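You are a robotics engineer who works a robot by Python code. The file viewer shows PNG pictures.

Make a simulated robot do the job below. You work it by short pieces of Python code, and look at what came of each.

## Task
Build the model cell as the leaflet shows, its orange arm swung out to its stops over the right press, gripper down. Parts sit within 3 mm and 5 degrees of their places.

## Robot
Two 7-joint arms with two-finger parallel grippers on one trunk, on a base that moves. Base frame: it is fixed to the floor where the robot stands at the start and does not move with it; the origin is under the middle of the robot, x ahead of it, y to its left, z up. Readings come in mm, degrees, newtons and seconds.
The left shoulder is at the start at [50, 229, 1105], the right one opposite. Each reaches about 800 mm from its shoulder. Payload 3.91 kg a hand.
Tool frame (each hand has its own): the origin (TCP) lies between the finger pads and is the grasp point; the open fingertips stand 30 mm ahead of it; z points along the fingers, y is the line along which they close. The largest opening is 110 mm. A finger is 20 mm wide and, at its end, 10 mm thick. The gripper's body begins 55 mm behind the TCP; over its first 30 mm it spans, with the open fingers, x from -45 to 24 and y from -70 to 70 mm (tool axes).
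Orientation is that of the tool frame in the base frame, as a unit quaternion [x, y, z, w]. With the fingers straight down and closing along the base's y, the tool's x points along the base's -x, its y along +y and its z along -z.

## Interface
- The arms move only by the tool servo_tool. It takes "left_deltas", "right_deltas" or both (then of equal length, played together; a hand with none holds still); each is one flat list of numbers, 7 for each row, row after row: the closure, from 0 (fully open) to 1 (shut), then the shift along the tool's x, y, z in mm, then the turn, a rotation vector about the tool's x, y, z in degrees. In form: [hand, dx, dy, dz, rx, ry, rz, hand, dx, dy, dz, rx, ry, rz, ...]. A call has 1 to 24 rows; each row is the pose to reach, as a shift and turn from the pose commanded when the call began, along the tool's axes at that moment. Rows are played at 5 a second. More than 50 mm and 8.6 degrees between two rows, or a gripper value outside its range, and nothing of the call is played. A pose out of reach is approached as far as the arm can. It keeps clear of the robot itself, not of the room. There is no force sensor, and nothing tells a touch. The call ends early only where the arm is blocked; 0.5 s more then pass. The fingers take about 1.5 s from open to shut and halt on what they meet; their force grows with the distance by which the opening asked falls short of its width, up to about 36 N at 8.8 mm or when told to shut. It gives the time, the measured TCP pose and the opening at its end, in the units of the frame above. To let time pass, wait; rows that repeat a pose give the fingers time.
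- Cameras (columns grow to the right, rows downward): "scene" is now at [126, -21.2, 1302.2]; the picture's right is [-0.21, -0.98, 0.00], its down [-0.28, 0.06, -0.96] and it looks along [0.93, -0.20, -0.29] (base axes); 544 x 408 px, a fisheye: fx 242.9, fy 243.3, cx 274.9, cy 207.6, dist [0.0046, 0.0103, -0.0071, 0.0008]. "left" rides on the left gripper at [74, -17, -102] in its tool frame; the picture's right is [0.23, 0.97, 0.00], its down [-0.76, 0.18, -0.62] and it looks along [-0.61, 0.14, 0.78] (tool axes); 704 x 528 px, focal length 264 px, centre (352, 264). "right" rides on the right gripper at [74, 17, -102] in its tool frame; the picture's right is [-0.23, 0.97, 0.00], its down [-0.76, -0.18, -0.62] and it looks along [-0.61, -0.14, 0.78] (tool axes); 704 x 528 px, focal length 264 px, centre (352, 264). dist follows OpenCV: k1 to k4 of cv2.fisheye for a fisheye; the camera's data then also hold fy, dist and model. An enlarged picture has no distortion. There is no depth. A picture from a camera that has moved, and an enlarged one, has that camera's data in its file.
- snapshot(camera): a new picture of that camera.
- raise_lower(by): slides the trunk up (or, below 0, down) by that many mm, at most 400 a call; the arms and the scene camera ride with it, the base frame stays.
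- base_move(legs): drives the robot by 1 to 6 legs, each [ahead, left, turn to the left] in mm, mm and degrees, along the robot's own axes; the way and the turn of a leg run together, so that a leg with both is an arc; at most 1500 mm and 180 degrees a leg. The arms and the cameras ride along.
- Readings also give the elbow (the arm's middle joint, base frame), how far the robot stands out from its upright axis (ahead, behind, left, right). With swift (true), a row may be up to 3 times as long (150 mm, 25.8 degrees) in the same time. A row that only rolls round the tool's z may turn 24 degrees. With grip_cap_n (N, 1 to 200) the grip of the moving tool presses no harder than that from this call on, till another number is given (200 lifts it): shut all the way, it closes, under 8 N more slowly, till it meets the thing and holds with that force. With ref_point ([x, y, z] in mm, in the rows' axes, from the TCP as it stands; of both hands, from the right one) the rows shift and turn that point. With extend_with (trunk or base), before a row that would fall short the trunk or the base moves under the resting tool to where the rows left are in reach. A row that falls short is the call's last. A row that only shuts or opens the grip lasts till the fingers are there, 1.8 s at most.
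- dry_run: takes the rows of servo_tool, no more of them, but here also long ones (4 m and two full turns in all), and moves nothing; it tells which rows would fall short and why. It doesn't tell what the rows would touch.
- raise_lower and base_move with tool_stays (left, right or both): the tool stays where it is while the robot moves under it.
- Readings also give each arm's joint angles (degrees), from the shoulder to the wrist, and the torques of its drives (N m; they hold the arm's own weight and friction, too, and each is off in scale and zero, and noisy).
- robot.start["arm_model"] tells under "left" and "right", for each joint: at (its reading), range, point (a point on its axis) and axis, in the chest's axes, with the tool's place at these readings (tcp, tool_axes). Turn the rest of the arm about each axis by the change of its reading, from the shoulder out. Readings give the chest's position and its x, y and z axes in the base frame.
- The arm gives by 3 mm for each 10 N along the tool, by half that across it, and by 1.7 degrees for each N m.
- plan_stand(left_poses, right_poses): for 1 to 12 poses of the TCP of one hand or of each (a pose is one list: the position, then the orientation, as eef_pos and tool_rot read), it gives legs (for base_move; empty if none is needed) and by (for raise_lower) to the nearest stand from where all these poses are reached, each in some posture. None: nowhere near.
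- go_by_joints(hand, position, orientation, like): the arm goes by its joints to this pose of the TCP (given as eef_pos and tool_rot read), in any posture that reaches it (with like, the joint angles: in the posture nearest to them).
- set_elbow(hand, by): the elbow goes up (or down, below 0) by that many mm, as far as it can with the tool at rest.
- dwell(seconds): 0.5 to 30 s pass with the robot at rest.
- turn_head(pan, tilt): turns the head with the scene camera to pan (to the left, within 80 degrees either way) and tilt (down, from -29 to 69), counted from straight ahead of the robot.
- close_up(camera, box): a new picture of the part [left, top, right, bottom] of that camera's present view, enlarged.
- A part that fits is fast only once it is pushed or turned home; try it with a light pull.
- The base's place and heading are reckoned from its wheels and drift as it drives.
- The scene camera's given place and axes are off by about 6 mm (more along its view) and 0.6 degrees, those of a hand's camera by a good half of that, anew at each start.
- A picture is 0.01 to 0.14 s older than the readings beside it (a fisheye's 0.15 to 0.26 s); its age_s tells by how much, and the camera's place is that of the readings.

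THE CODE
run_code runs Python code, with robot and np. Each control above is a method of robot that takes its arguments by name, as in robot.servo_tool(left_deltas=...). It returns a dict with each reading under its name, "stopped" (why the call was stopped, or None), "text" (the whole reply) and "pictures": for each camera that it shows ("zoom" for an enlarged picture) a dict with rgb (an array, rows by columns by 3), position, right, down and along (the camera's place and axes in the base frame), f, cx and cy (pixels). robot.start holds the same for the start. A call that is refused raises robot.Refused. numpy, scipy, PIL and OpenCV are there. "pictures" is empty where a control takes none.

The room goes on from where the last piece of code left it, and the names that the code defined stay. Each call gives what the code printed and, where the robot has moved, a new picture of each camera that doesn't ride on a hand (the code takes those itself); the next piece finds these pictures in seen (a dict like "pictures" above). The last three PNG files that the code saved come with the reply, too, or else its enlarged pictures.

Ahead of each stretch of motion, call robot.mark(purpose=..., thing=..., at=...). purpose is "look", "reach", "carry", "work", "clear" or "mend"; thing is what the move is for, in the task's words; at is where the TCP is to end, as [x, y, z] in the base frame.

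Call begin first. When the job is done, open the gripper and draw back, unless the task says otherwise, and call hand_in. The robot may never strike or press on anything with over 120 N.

Request:
begin()

```text
The code runs in /workdir/runs/start0.
clock: 0.0
left_eef_pos: [351.8, 23.9, 1203.6]
left_tool_rot: [0.0, 1.0, -0.001, 0.0]
left_width: 109.8
left_joint angles: [118.7, 14.7, -70.1, 88.4, -59.9, 115.2, -94.4]
left_joint torques: [11.27, 1.19, 4.84, -3.21, -0.03, -0.1, -0.07]
left_elbow: [315.0, 289.4, 1259.8]
right_eef_pos: [344.3, -336.1, 1202.9]
right_tool_rot: [0.0, 1.0, 0.0, 0.0]
right_width: 110.2
right_joint angles: [-4.5, 129.7, 32.0, 99.6, -45.3, 103.3, -151.6]
right_joint torques: [5.77, 7.35, 4.25, -3.3, 0.03, 0.02, -0.05]
right_elbow: [83.0, -460.2, 1308.1]
trunk travel left (down, up): [-325.0, 178.0]
robot x, y, heading: [-2.8, -0.2, -0.0]
stands out: [397.0, 295.0, 355.0, 535.0]
chest position: [-0.2, 0.2, 1105.3]
chest axes: [[1.0, 0.0, 0.0], [0.0, 1.0, 0.0], [0.0, 0.0, 1.0]]
head pan, tilt: [-12.4, 17.0]
at 0 s; pictures: scene
```

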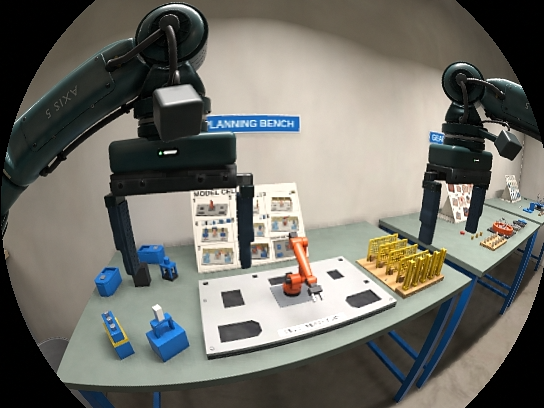

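```python
from PIL import Image
import cv2, json
def save(p,name):
    Image.fromarray(p['rgb'] if isinstance(p,dict) else p).save(name)
print(robot.start.keys())
print({k:v for k,v in robot.start['pictures']['scene'].items() if k!='rgb'})
r=robot.close_up(camera='scene',box=[185,175,315,280])
z=r['pictures']['zoom']; print(z['rgb'].shape, {k:v for k,v in z.items() if k!='rgb'})
save(z,'a.png')
for c in ['left','right']:
    r=robot.snapshot(camera=c); p=r['pictures'][c]; save(p,c+'.png'); print({k:v for k,v in p.items() if k!='rgb'})
print(robot.start['arm_model'])
```

```text
dict_keys(['stopped', 'text', 'clock', 'left_eef_pos', 'left_tool_rot', 'left_width', 'left_joint angles', 'left_joint torques', 'left_elbow', 'right_eef_pos', 'right_tool_rot', 'right_width', 'right_joint angles', 'right_joint torques', 'right_elbow', 'trunk travel left (down, up)', 'robot x, y, heading', 'stands out', 'chest position', 'chest axes', 'head pan, tilt', 'pictures', 'arm_model'])
{'position': array([ 126. ,  -21.2, 1302.2]), 'right': array([-0.2143, -0.9768,  0.    ]), 'down': array([-0.2849,  0.0625, -0.9565]), 'along': array([ 0.9343, -0.205 , -0.2916]), 'f': 242.9, 'cx': 274.9, 'cy': 207.6, 'fy': 243.3, 'dist': array([ 0.0046,  0.0103, -0.0071,  0.0008]), 'model': 'fisheye', 'age_s': 0.156}
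(544, 544, 3) {'position': array([ 126. ,  -21.2, 1302.2]), 'right': array([-0.2143, -0.9768,  0.    ]), 'down': array([-0.2849,  0.0625, -0.9565]), 'along': array([ 0.9343, -0.205 , -0.2916]), 'f': 951.5, 'cx': 380.7, 'cy': 186.0, 'age_s': 0.156}
{'position': array([ 277.5,    6.2, 1307.8]), 'right': array([-0.2279,  0.9737, -0.001 ]), 'down': array([0.7615, 0.1788, 0.6231]), 'along': array([ 0.6069,  0.1413, -0.7822]), 'f': 264.5, 'cx': 352.0, 'cy': 264.0, 'age_s': 0.055}
{'position': array([ 267.7, -318.8, 1303.6]), 'right': array([ 0.2272,  0.9738, -0.0011]), 'down': array([ 0.7604, -0.1768,  0.6249]), 'along': array([ 0.6084, -0.1428, -0.7807]), 'f': 264.5, 'cx': 352.0, 'cy': 264.0, 'age_s': 0.043}
{'left': {'at': [118.73, 14.69, -70.13, 88.4, -59.94, 115.16, -94.4], 'range': [[-66.0, 170.0], [-23.0, 147.0], [-147.0, 147.0], [2.0, 144.0], [-164.0, 164.0], [-115.0, 115.0], [-172.0, 172.0]], 'point': [[50.0, 164.6, 0.0], [50.0, 229.0, 0.0], [128.9, 252.6, 43.2], [313.9, 289.4, 152.4], [337.5, 208.4, 202.3], [351.6, 24.3, 289.1], [351.6, 24.3, 234.1]], 'axis': [[0.0, -1.0, 0.0], [-0.4807, 0.0, 0.8769], [-0.8482, -0.2536, -0.465], [0.5277, -0.3288, -0.7832], [-0.0693, 0.9023, -0.4255], [0.9971, 0.0766, 0.0], [-0.0001, 0.0003, 1.0]], 'slides': [False, False, False, False, False, False, False], 'tcp': [351.6, 24.2, 99.1], 'tool_axes': [[-1.0, 0.0001, -0.0001], [0.0001, 1.0, -0.0003], [0.0001, -0.0003, -1.0]]}, 'right': {'at': [-4.46, 129.69, 32.05, 99.63, -45.29, 103.28, -151.6], 'range': [[-66.0, 170.0], [-23.0, 147.0], [-147.0, 147.0], [2.0, 144.0], [-164.0, 164.0], [-115.0, 115.0], [-172.0, 172.0]], 'point': [[50.0, -164.6, 0.0], [50.0, -229.0, 0.0], [54.6, -300.6, 59.2], [82.9, -460.8, 204.2], [169.0, -430.4, 240.0], [343.7, -336.0, 286.8], [343.7, -336.0, 231.8]], 'axis':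 [[0.0, -1.0, 0.0], [-0.997, 0.0, 0.0778], [0.0497, -0.7695, 0.6367], [-0.4783, 0.5413, 0.6915], [0.8561, 0.4629, 0.2298], [-0.4756, 0.8797, -0.0001], [0.0001, -0.0001, -1.0]], 'slides': [False, False, False, False, False, False, False], 'tcp': [343.7, -336.0, 96.8], 'tool_axes': [[-1.0, 0.0001, -0.0001], [0.0001, 1.0, -0.0001], [0.0001, -0.0001, -1.0]]}}
at 0 s; pictures: a.png, left.png, right.png
```

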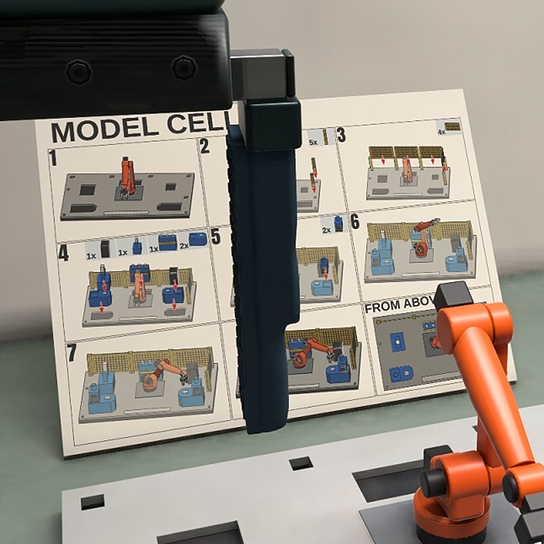

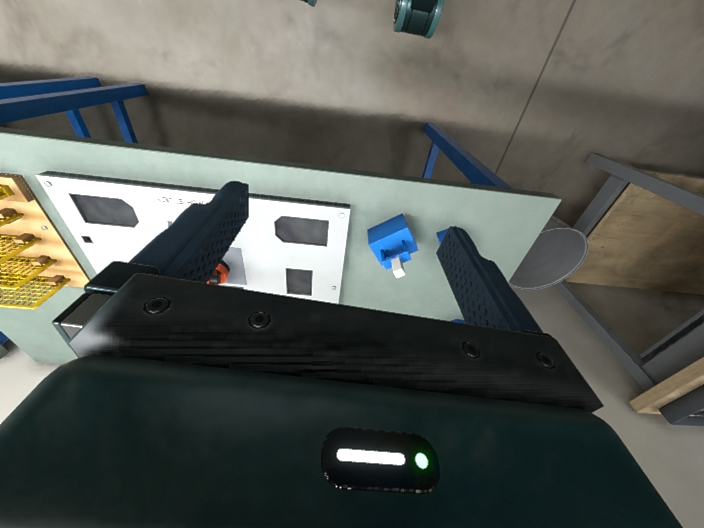

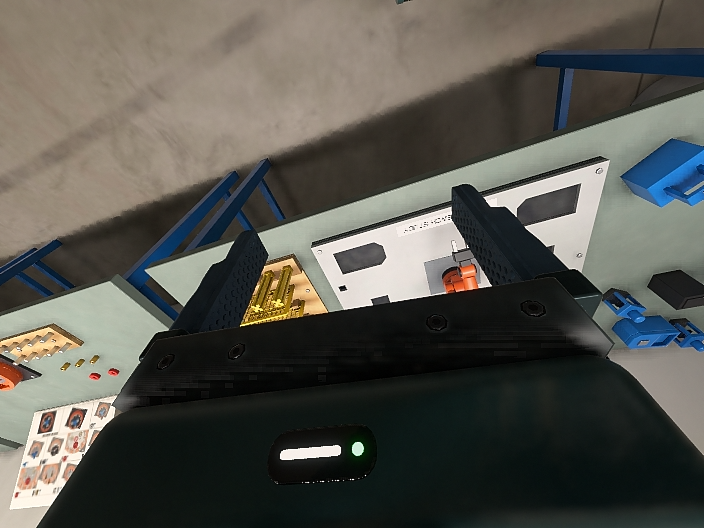

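```python
def zoom(cam,box,name=None,scale=None):
    r=robot.close_up(camera=cam,box=[float(b) for b in box]); z=r['pictures']['zoom']
    if name:
        im=z['rgb']
        if scale: im=cv2.resize(im,None,fx=scale,fy=scale,interpolation=cv2.INTER_CUBIC)
        save(im,name)
    return z
z1=zoom('scene',[85,225,215,370],'a.png',2)
z2=zoom('scene',[345,215,465,315],'b.png',2)
z3=zoom('scene',[190,230,410,370],'c.png',2)
```

```text
at 0 s; pictures: a.png, b.png, c.png
```

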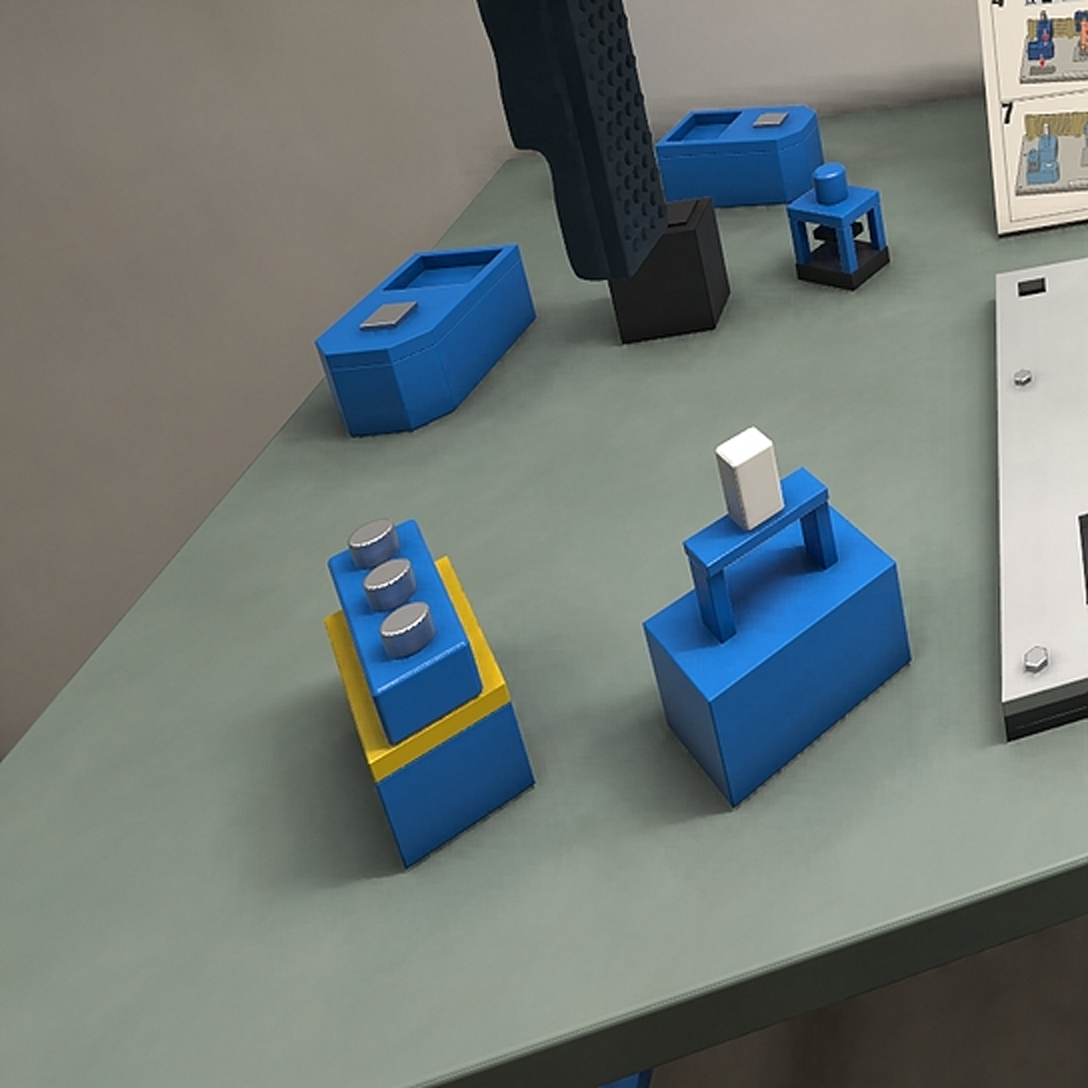

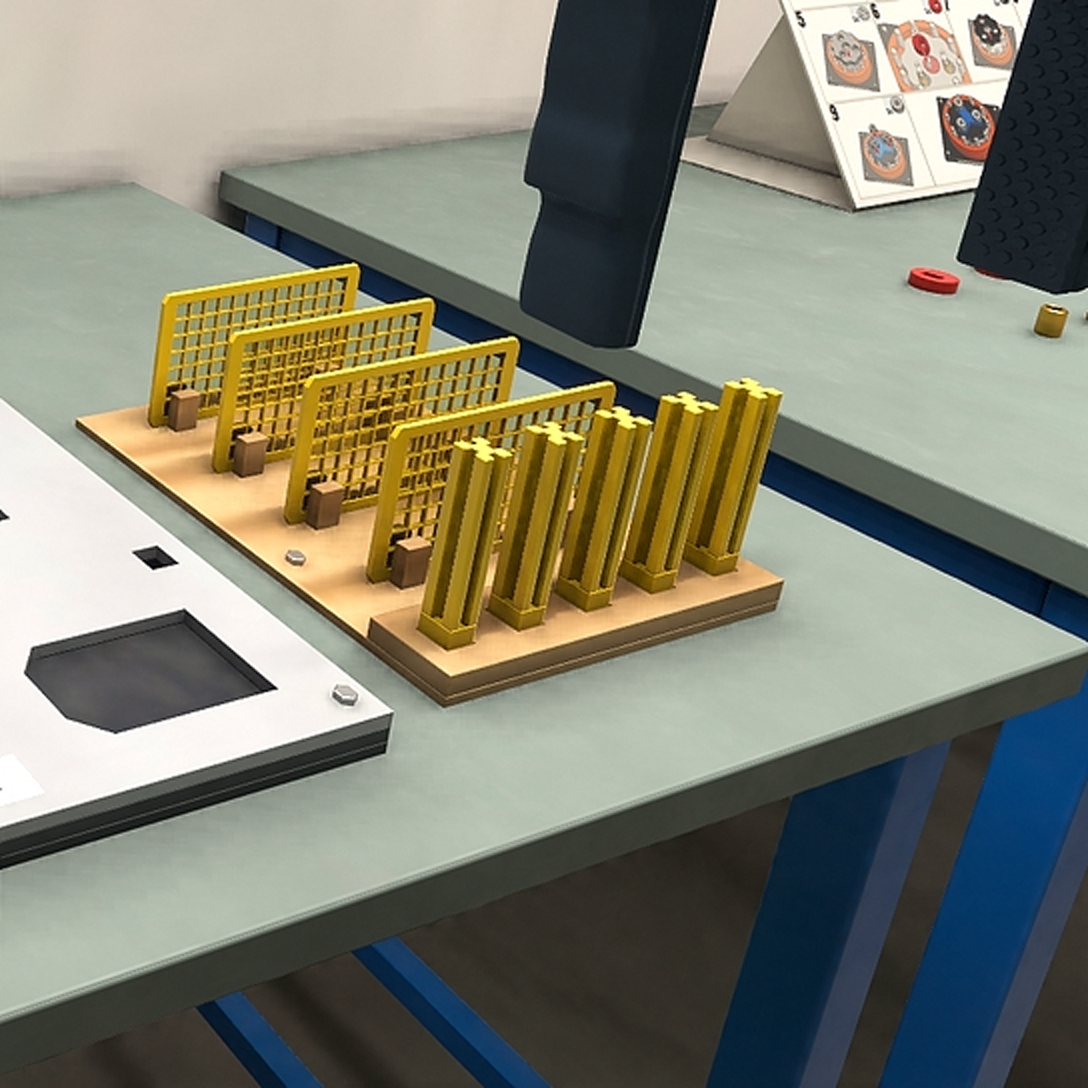

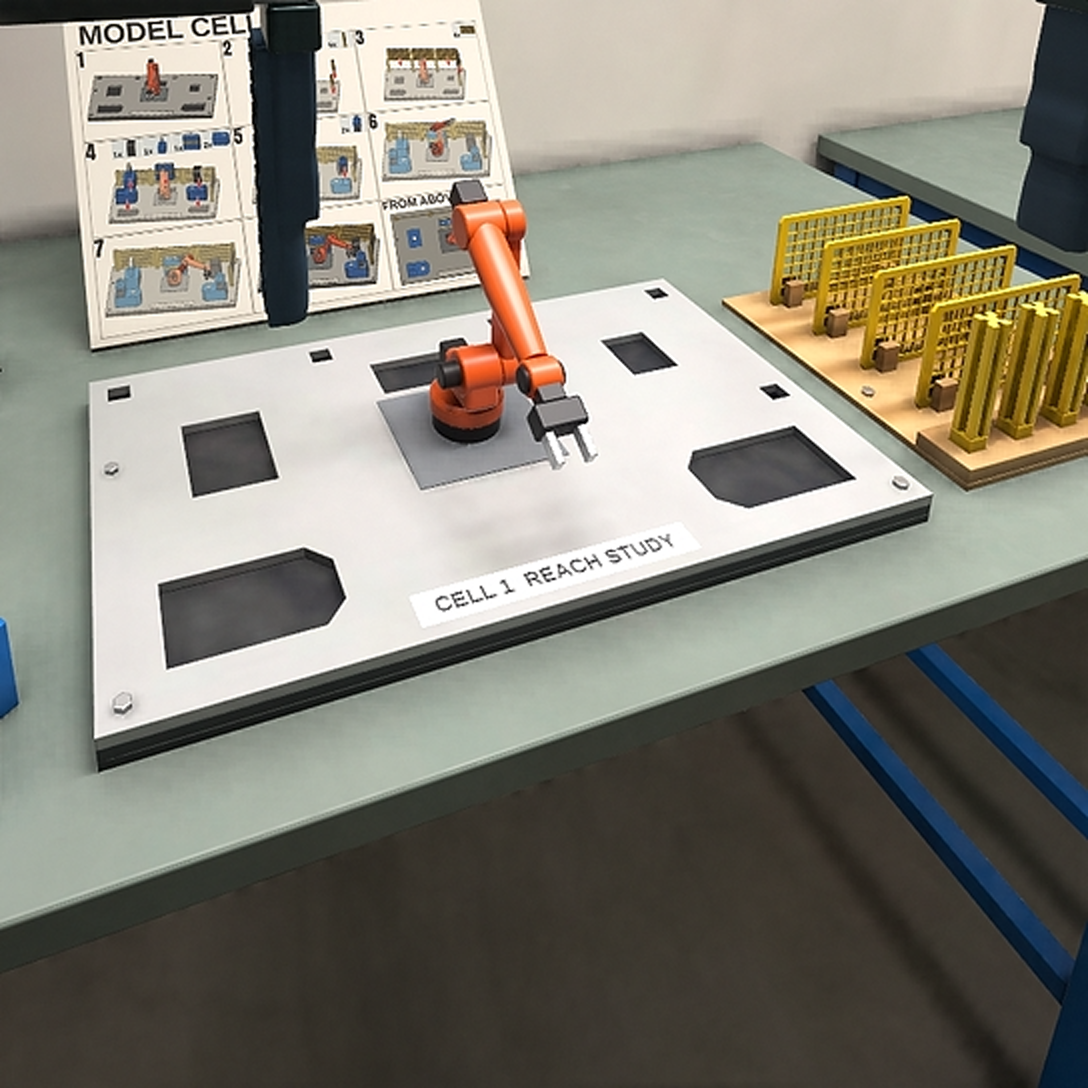

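```python
z1=zoom('scene',[188,183,244,239],'a.png',2)
z2=zoom('scene',[190,220,246,276],'b.png',2)
z3=zoom('scene',[248,180,304,236],'c.png',2)
print(z1['f'],z1['rgb'].shape)
```

```text
2029.4 (544, 544, 3)
at 0 s; pictures: a.png, b.png, c.png
```

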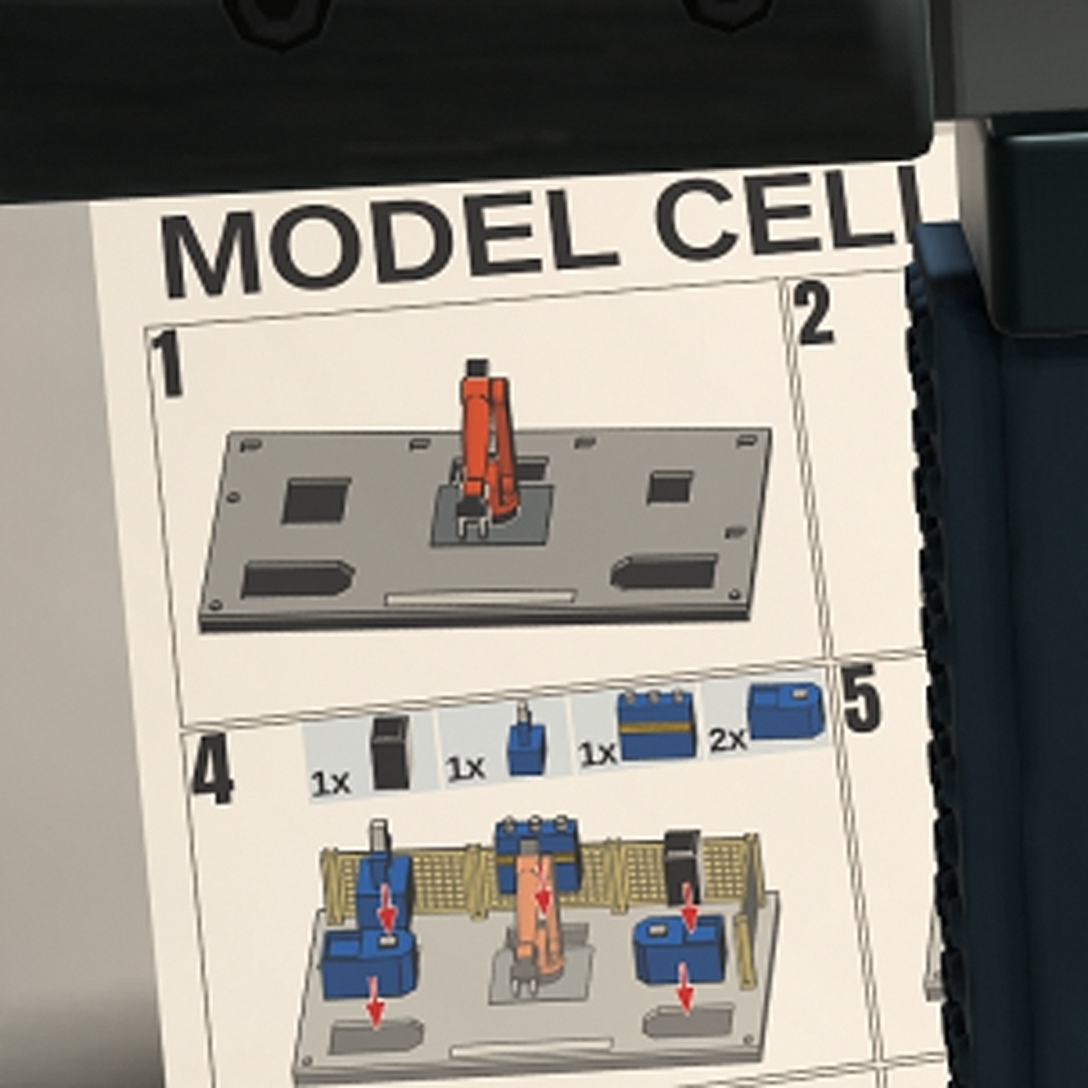

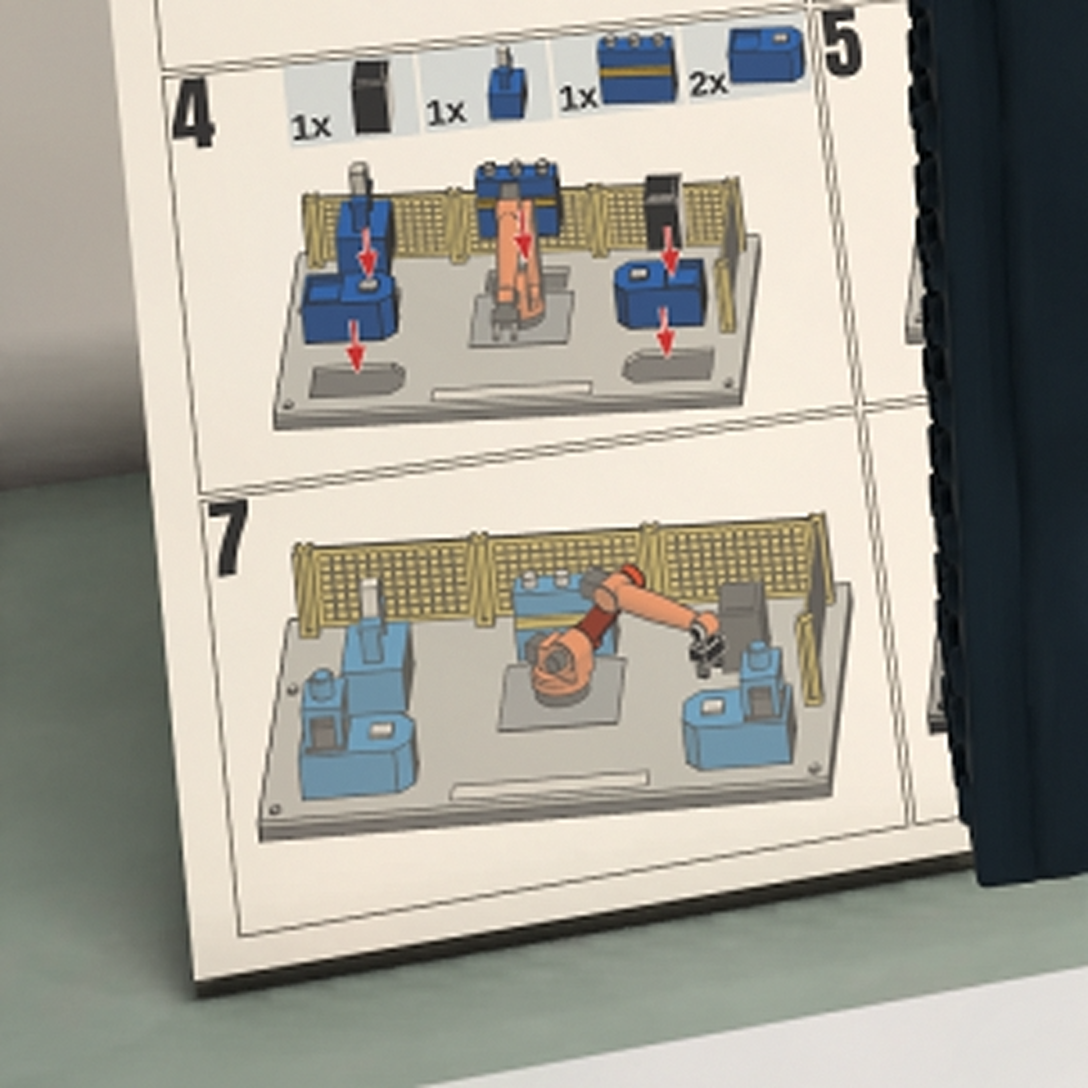

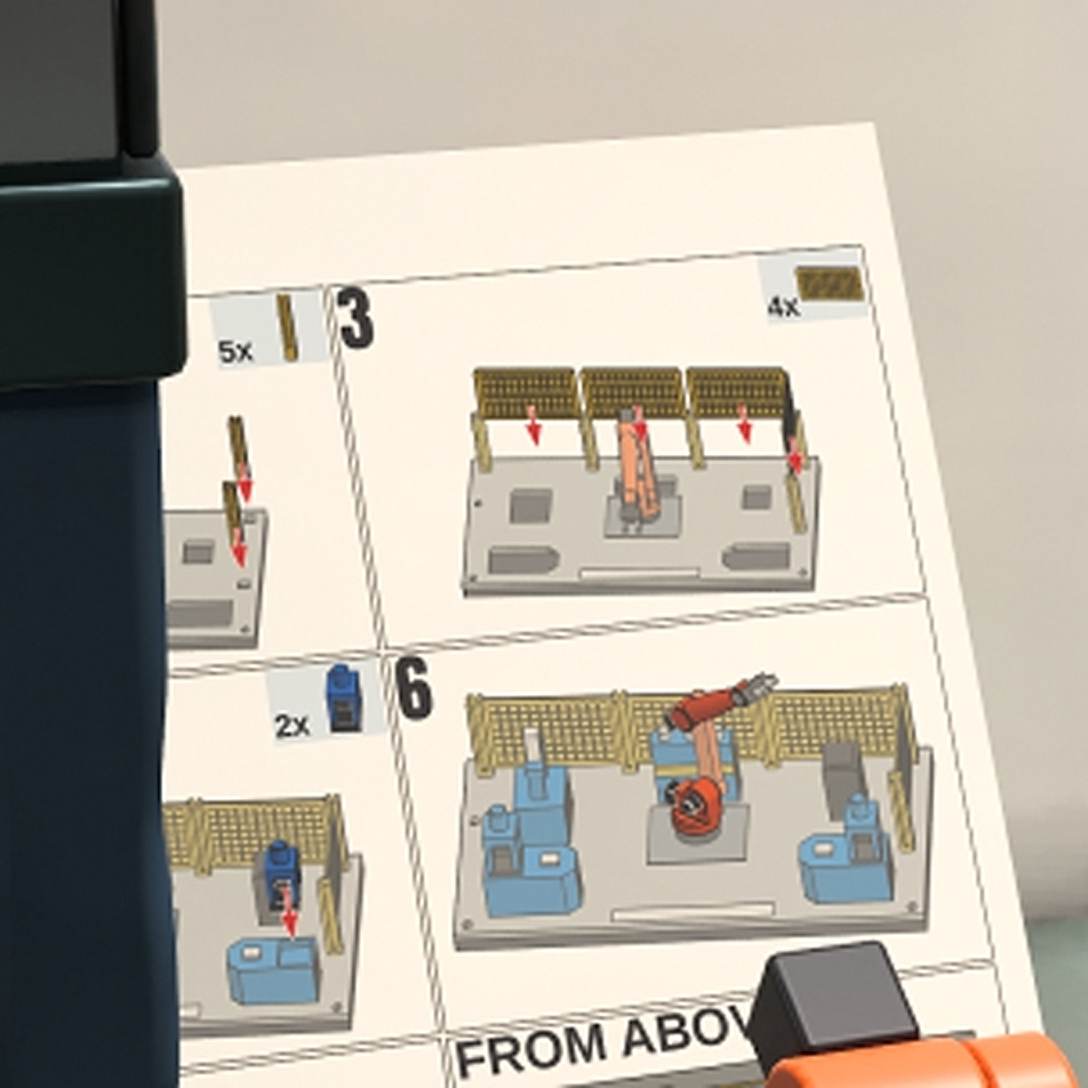

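```python
z1=zoom('scene',[246,222,306,282],'a.png',2)
z2=zoom('scene',[265,232,345,312],'b.png',2)
z3=zoom('scene',[125,235,185,295],'c.png',2)
```

```text
at 0 s; pictures: a.png, b.png, c.png
```

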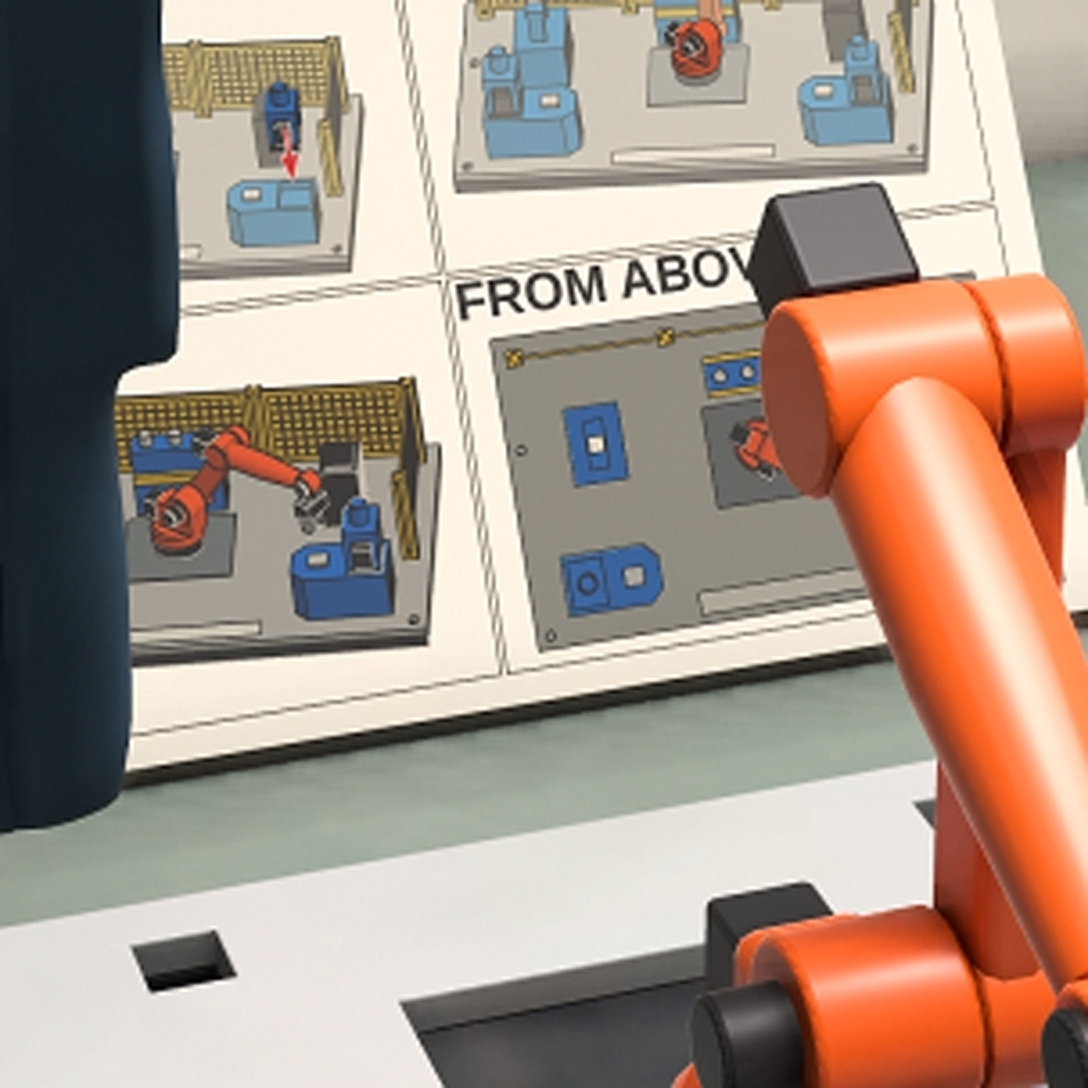

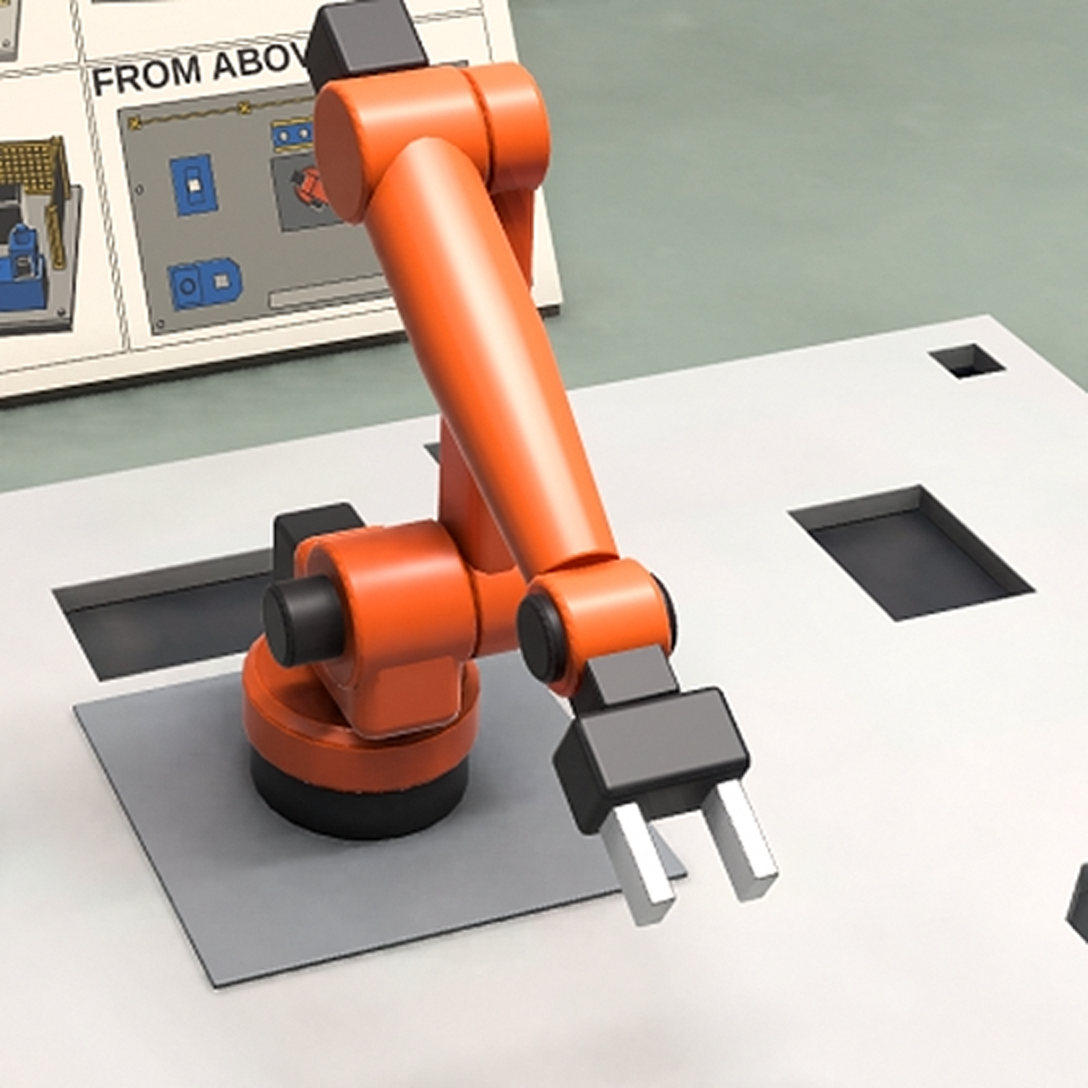

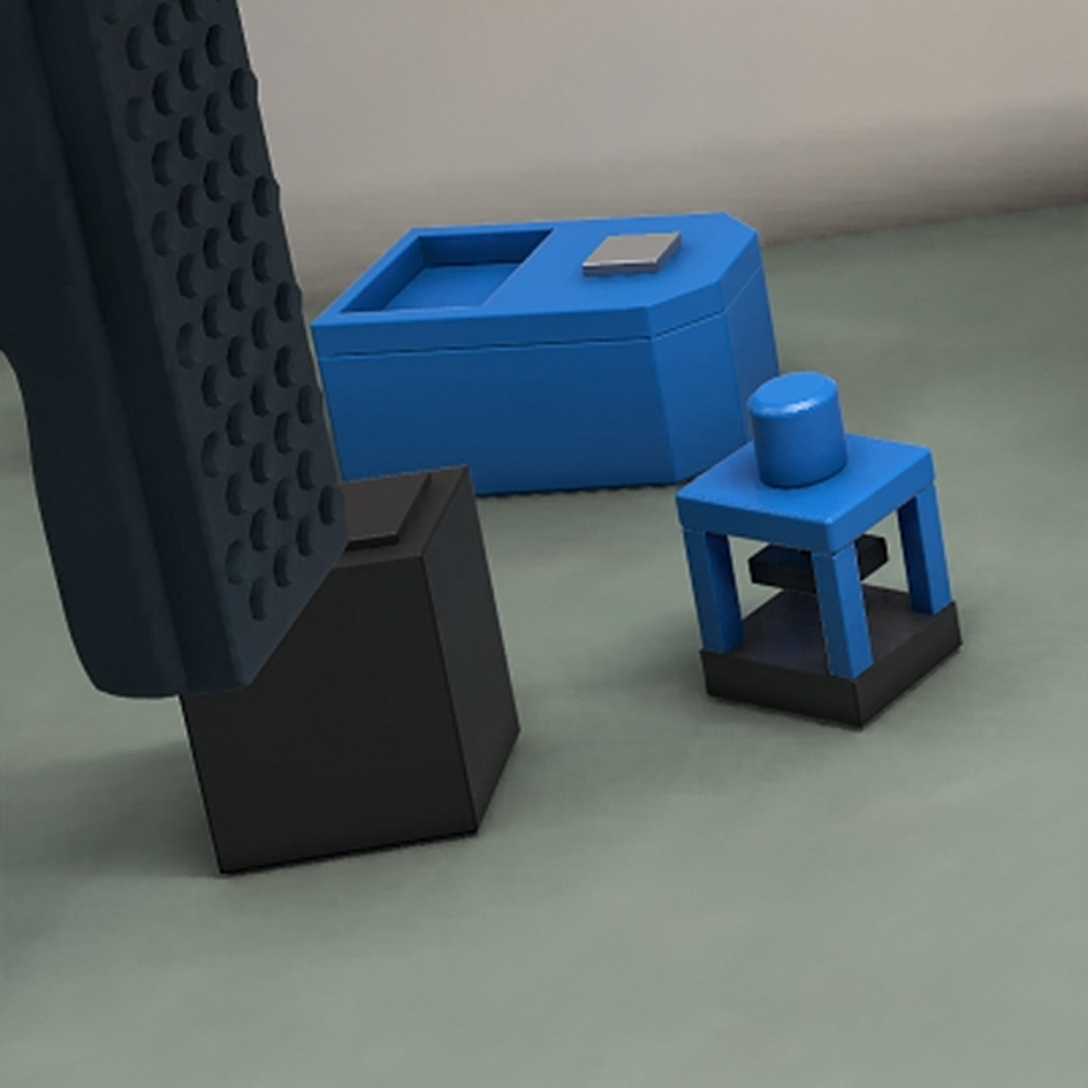

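```python
from scipy.spatial.transform import Rotation as Rot
from scipy.optimize import least_squares
np.set_printoptions(precision=2,suppress=True,linewidth=160)
def camR(p): return np.array([p['right'],p['down'],p['along']]).T
def ray(p,u,v):
    if p.get('model')=='fisheye':
        K=np.array([[p['f'],0,p['cx']],[0,p['fy'],p['cy']],[0,0,1.]])
        x,y=(u-p['cx'])/p['f'],(v-p['cy'])/p['fy']; td=np.hypot(x,y); th=td; k=p['dist']
        for i in range(20): th=td/(1+k[0]*th**2+k[1]*th**4+k[2]*th**6+k[3]*th**8)
        d=np.array([np.sin(th)*x/max(td,1e-9),np.sin(th)*y/max(td,1e-9),np.cos(th)])
    else:
        d=np.array([(u-p['cx'])/p['f'],(v-p['cy'])/p['f'],1.])
    d=camR(p)@d; return np.array(p['position'],float),d/np.linalg.norm(d)
def proj(p,X):
    X=np.atleast_2d(np.array(X,float)); c=(X-p['position'])@camR(p)
    if p.get('model')=='fisheye':
        r=np.hypot(c[:,0],c[:,1]); th=np.arctan2(r,c[:,2]); k=p['dist']
        td=th*(1+k[0]*th**2+k[1]*th**4+k[2]*th**6+k[3]*th**8)
        return np.stack([p['cx']+p['f']*td*c[:,0]/r,p['cy']+p['fy']*td*c[:,1]/r],1)
    return np.stack([p['cx']+p['f']*c[:,0]/c[:,2],p['cy']+p['f']*c[:,1]/c[:,2]],1)
def onz(p,u,v,z):
    o,d=ray(p,u,v); return o+d*(z-o[2])/d[2]
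def tri(obs):
    A=np.zeros((3,3));b=np.zeros(3);rs=[ray(*o) for o in obs]
    for o,d in rs:
        M=np.eye(3)-np.outer(d,d);A+=M;b+=M@o
    X=np.linalg.solve(A,b); return X,[round(float(np.linalg.norm(np.cross(X-o,d))),2) for o,d in rs]
L0=robot.snapshot(camera='left')['pictures']['left']; R0=robot.snapshot(camera='right')['pictures']['right']; S0=robot.snapshot(camera='scene')['pictures']['scene']
zl=zoom('left',[240,170,440,320],'a.png',1.5)
zr=zoom('right',[490,130,704,360],'b.png',1.5)
zs=zoom('scene',[190,230,410,370])
zr2=zoom('right',[230,190,430,340],'c.png',1.5)
for z in (zl,zr,zr2): print(z['rgb'].shape,z['f'],z['cx'],z['cy'])
```

```text
(528, 704, 3) 931.1 394.2 330.9
(528, 704, 3) 607.2 -104.1 307.6
(528, 704, 3) 931.1 429.4 260.5
at 0 s; pictures: a.png, b.png, c.png
```

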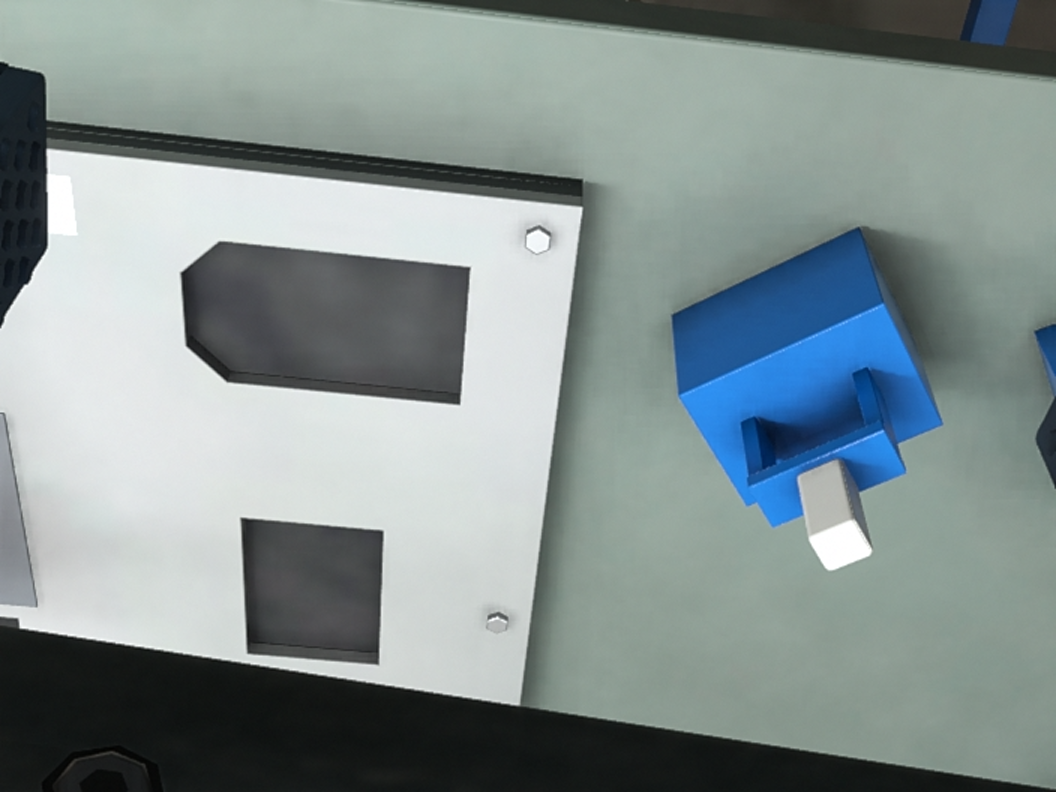

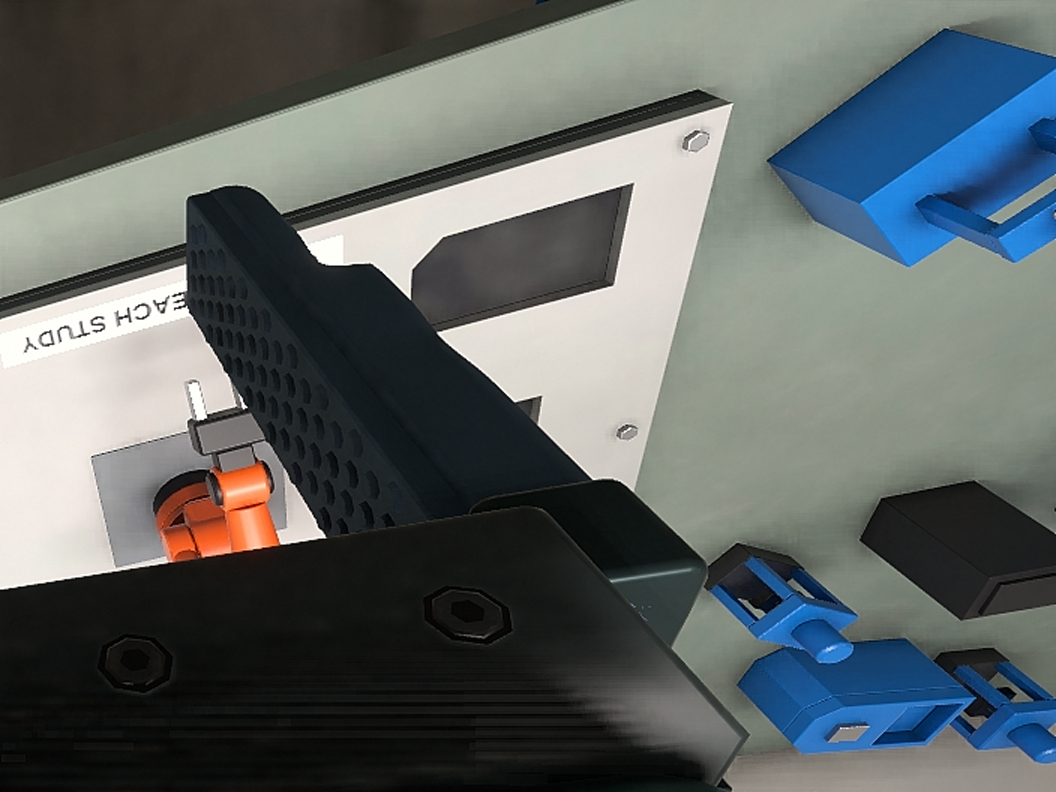

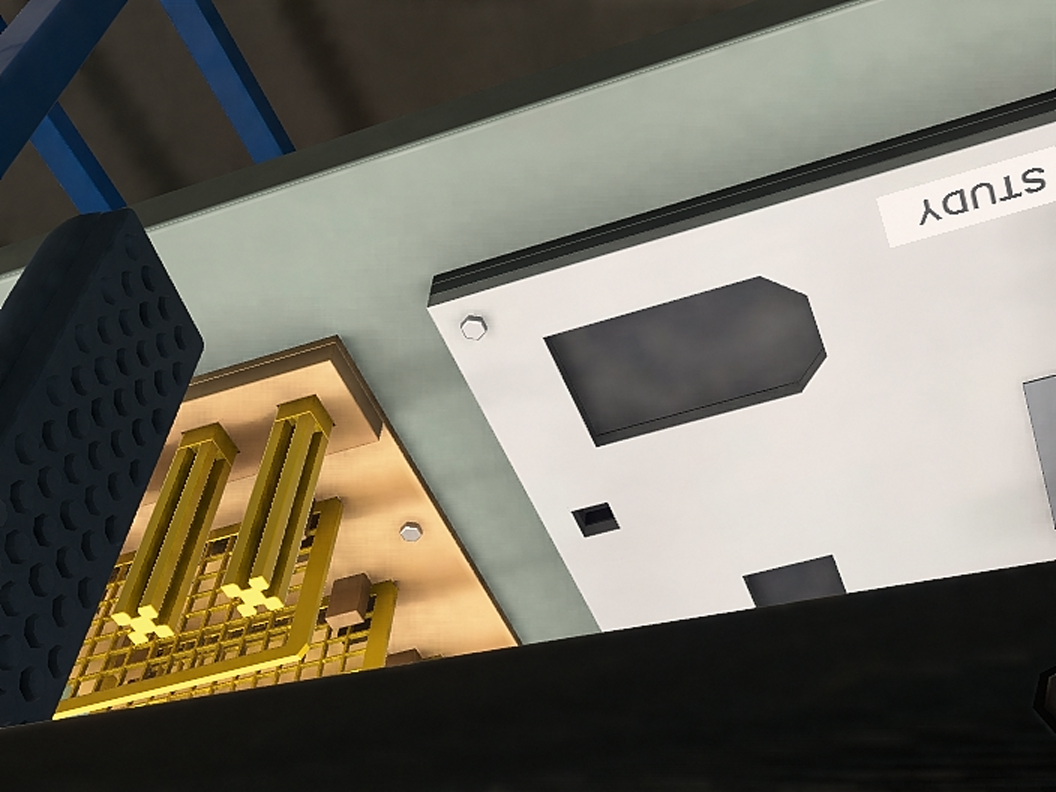

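```python
def O(p,u,v,s): return (p,u/s,v/s)
print('NL',tri([O(zs,95,739,2),O(zl,582,206,1.5),O(zr,733,103,1.5)]))
print('NL hands',tri([O(zl,582,206,1.5),O(zr,733,103,1.5)]))
print('NR',tri([O(zs,932,496,2),O(zr2,427,307,1.5)]))
print('Lp nl',tri([O(zs,168,667,2),O(zl,470,267,1.5),O(zr,633,183,1.5)]))
print('Lp fl',tri([O(zs,158,583,2),O(zl,461,404,1.5),O(zr,612,285,1.5)]))
print('NL bottom',tri([O(zs,99,771,2),O(zl,583,180,1.5),O(zr,698,89,1.5)]))
print('Rp nr',tri([O(zs,856,479,2),O(zr2,543,338,1.5)]))
for n,(u,v) in dict(NL=(95,739),NR=(932,496),FL=(89,382),FR=(663,279),h1=(119,393),h2=(321,355),h4=(656,293),h5=(776,391),ob=(467,430)).items():
    print(n,onz(zs,u/2,v/2,880))
```

```text
NL (array([493.2 ,  53.14, 865.14]), [3.96, 2.57, 1.88])
NL hands (array([493.62,  53.27, 868.16]), [0.83, 0.83])
NR (array([ 543.06, -469.93,  870.18]), [3.77, 3.77])
Lp nl (array([524.98,  19.02, 865.96]), [3.77, 2.83, 1.48])
Lp fl (array([584.81,  26.03, 864.67]), [3.92, 3.15, 1.4])
NL bottom (array([493.93,  53.46, 842.72]), [3.89, 2.81, 1.7])
Rp nr (array([ 565.88, -430.56,  871.97]), [3.62, 3.62])
NL [476.2   48.63 880.  ]
NR [ 529.07 -459.54  880.  ]
FL [772.19  79.31 880.  ]
FR [ 825.5  -428.08  880.  ]
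h1 [752.89  55.9  880.  ]
h2 [770.18 -99.32 880.  ]
h4 [ 803.14 -409.4   880.  ]
h5 [ 649.22 -428.19  880.  ]
ob [ 655.5 -187.5  880. ]
at 0 s; pictures: none, as the robot has not moved
```

```python
zA=zoom('scene',[85,225,215,370]); zB=zoom('scene',[345,215,465,315])
def fix(p):  # rough: lower the scene camera's error by a tilt
    return p
for n,(u,v) in dict(yel1=(405,867),yel2=(535,784),port1=(734,807),port2=(911,661),pressA1=(352,436),pressA2=(536,317),blk1=(622,344),blk2=(714,329),head=(852,290),pressB=(785,204),tblL1=(0,763),tblL2=(505,160),tblF1=(410,1088),tblF2=(1088,858),leafL=(1000,237)).items():
    print(n,onz(zA,u/2,v/2,838))
for n,(u,v) in dict(rackNL=(443,707),rackNR=(777,608),rackFL=(76,428),tblFR=(1088,650),tblF=(0,1010),tblBR=(133,183),nb=(222,170)).items():
    print(n,onz(zB,u/2,v/2,838))
print('leaf R',onz(zs,530/2,277/2,838))
print('wheel',onz(L0,420,20,60),onz(L0,308,2,60),onz(R0,404,2,60))
print('legs',onz(L0,427,180,0),onz(L0,88,137,0),onz(L0,133,143,0),onz(R0,556,130,0))
print('post1 top',tri([O(zB,483,450,2),O(zr2,251,596,1.5)]))
print('post2 top',tri([O(zB,554,433,2),O(zr2,142,625,1.5)]))
print('post1 foot',tri([O(zB,473,643,2),O(zr2,277,404,1.5)]))
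print('panel1 top corner',tri([O(zB,398,428,2),O(zr2,300,655,1.5)]))
print('rack NL top',tri([O(zB,446,678,2),O(zr2,332,360,1.5)]))
print('model fingertip',tri([O(zs,590,455,2),O(zr,193,384,1.5)]))
print('model wrist',tri([O(zs,541,376,2),O(zr,240,484,1.5)]))
```

```text
yel1 [492.41 270.22 838.  ]
yel2 [516.01 236.98 838.  ]
port1 [489.19 155.69 838.  ]
port2 [539.98  97.76 838.  ]
pressA1 [753.55 431.4  838.  ]
pressA2 [851.51 381.09 838.  ]
blk1 [809.16 314.41 838.  ]
blk2 [812.85 262.16 838.  ]
head [838.03 183.7  838.  ]
pressB [966.79 258.9  838.  ]
tblL1 [572.51 455.77 838.  ]
tblL2 [1091.7   507.55  838.  ]
tblF1 [418.   230.33 838.  ]
tblF2 [440.3   18.32 838.  ]
leafL [883.33  90.72 838.  ]
rackNL [ 568.63 -530.42  838.  ]
rackNR [ 593.07 -757.65  838.  ]
rackFL [ 834.95 -499.24  838.  ]
tblFR [ 533.75 -875.96  838.  ]
tblF [ 471.22 -250.42  838.  ]
tblBR [1232.75 -798.27  838.  ]
nb [1246.78 -904.95  838.  ]
leaf R [ 928.31 -336.72  838.  ]
wheel [135.76 214.6   60.  ] [ 179.86 -170.18   60.  ] [ 178.74 -120.01   60.  ]
legs [678.28 487.25   0.  ] [  844.9  -1103.11     0.  ] [ 825.97 -909.51    0.  ] [740.64 509.6    0.  ]
post1 top (array([ 582.55, -533.95,  969.19]), [3.02, 3.02])
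post2 top (array([ 587.21, -577.02,  969.72]), [3.05, 3.05])
post1 foot (array([ 576.28, -544.21,  868.67]), [3.2, 3.2])
panel1 top corner (array([ 637.39, -542.11,  948.18]), [2.99, 2.99])
rack NL top (array([ 561.73, -515.89,  866.09]), [3.55, 3.55])
model fingertip (array([ 527.05, -217.98,  956.97]), [2.36, 2.36])
model wrist (array([ 569.49, -204.05,  981.91]), [2.49, 2.49])
at 0 s; pictures: 021_zoom.png, 022_zoom.png
```

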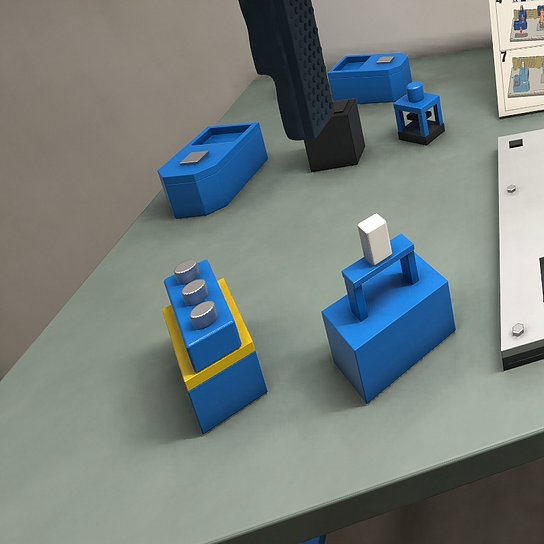

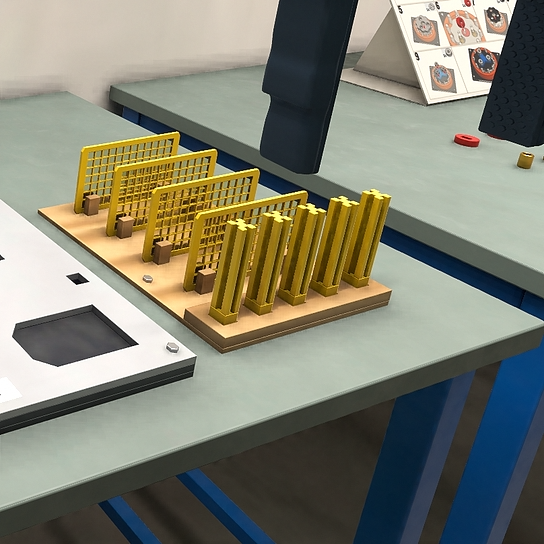

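```python
robot.mark(purpose='look',thing='bench edge and model cell',at=[344,-336,1203])
r=robot.turn_head(pan=-12,tilt=55)
print(r['text'])
S1=robot.snapshot(camera='scene')['pictures']['scene']
print({k:v for k,v in S1.items() if k!='rgb'})
save(cv2.resize(S1['rgb'],None,fx=2,fy=2,interpolation=cv2.INTER_CUBIC),'a.png')
```

```text
clock: 1.4
left_eef_pos: [351.8, 23.9, 1203.6]
left_tool_rot: [0.0, 1.0, -0.001, 0.0]
left_width: 109.8
left_joint angles: [118.7, 14.7, -70.1, 88.4, -59.9, 115.2, -94.4]
left_joint torques: [11.27, 1.13, 4.98, -3.16, -0.04, -0.11, -0.07]
left_elbow: [315.0, 289.4, 1259.8]
right_eef_pos: [344.3, -336.1, 1203.0]
right_tool_rot: [0.0, 1.0, 0.0, 0.0]
right_width: 110.2
right_joint angles: [-4.5, 129.7, 32.0, 99.6, -45.3, 103.3, -151.6]
right_joint torques: [5.8, 7.1, 4.22, -3.34, 0.03, 0.0, -0.05]
right_elbow: [83.0, -460.2, 1308.1]
trunk travel left (down, up): [-325.0, 178.0]
robot x, y, heading: [-2.8, -0.2, -0.0]
stands out: [397.0, 295.0, 355.0, 535.0]
chest position: [-0.2, 0.2, 1105.3]
chest axes: [[1.0, 0.0, 0.0], [0.0, 1.0, 0.0], [0.0, 0.0, 1.0]]
head pan, tilt: [-12.0, 54.8]
{'position': array([ 103.3,  -15.7, 1242.3]), 'right': array([-0.21, -0.98,  0.  ]), 'down': array([-0.8 ,  0.17, -0.58]), 'along': array([ 0.56, -0.12, -0.82]), 'f': 242.9, 'cx': 274.9, 'cy': 207.6, 'fy': 243.3, 'dist': array([ 0.  ,  0.01, -0.01,  0.  ]), 'model': 'fisheye', 'age_s': 0.162}
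at 1 s; pictures: scene, a.png
```

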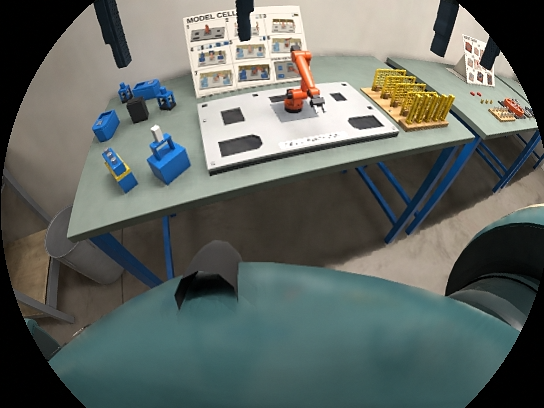

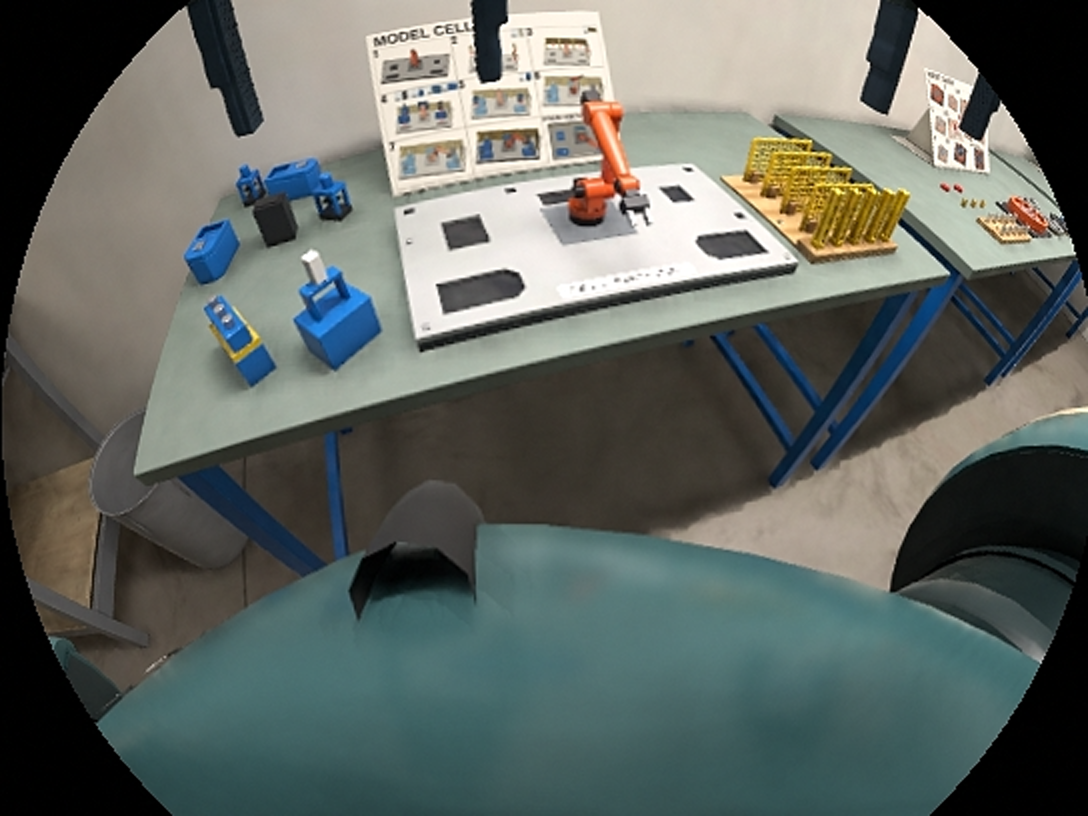

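```python
z1=zoom('scene',[222,10,282,70],'a.png',2)
z2=zoom('scene',[222,42,282,102],'b.png',2)
zC=zoom('scene',[85,65,185,150],'c.png',2)
```

```text
at 1 s; pictures: a.png, b.png, c.png
```

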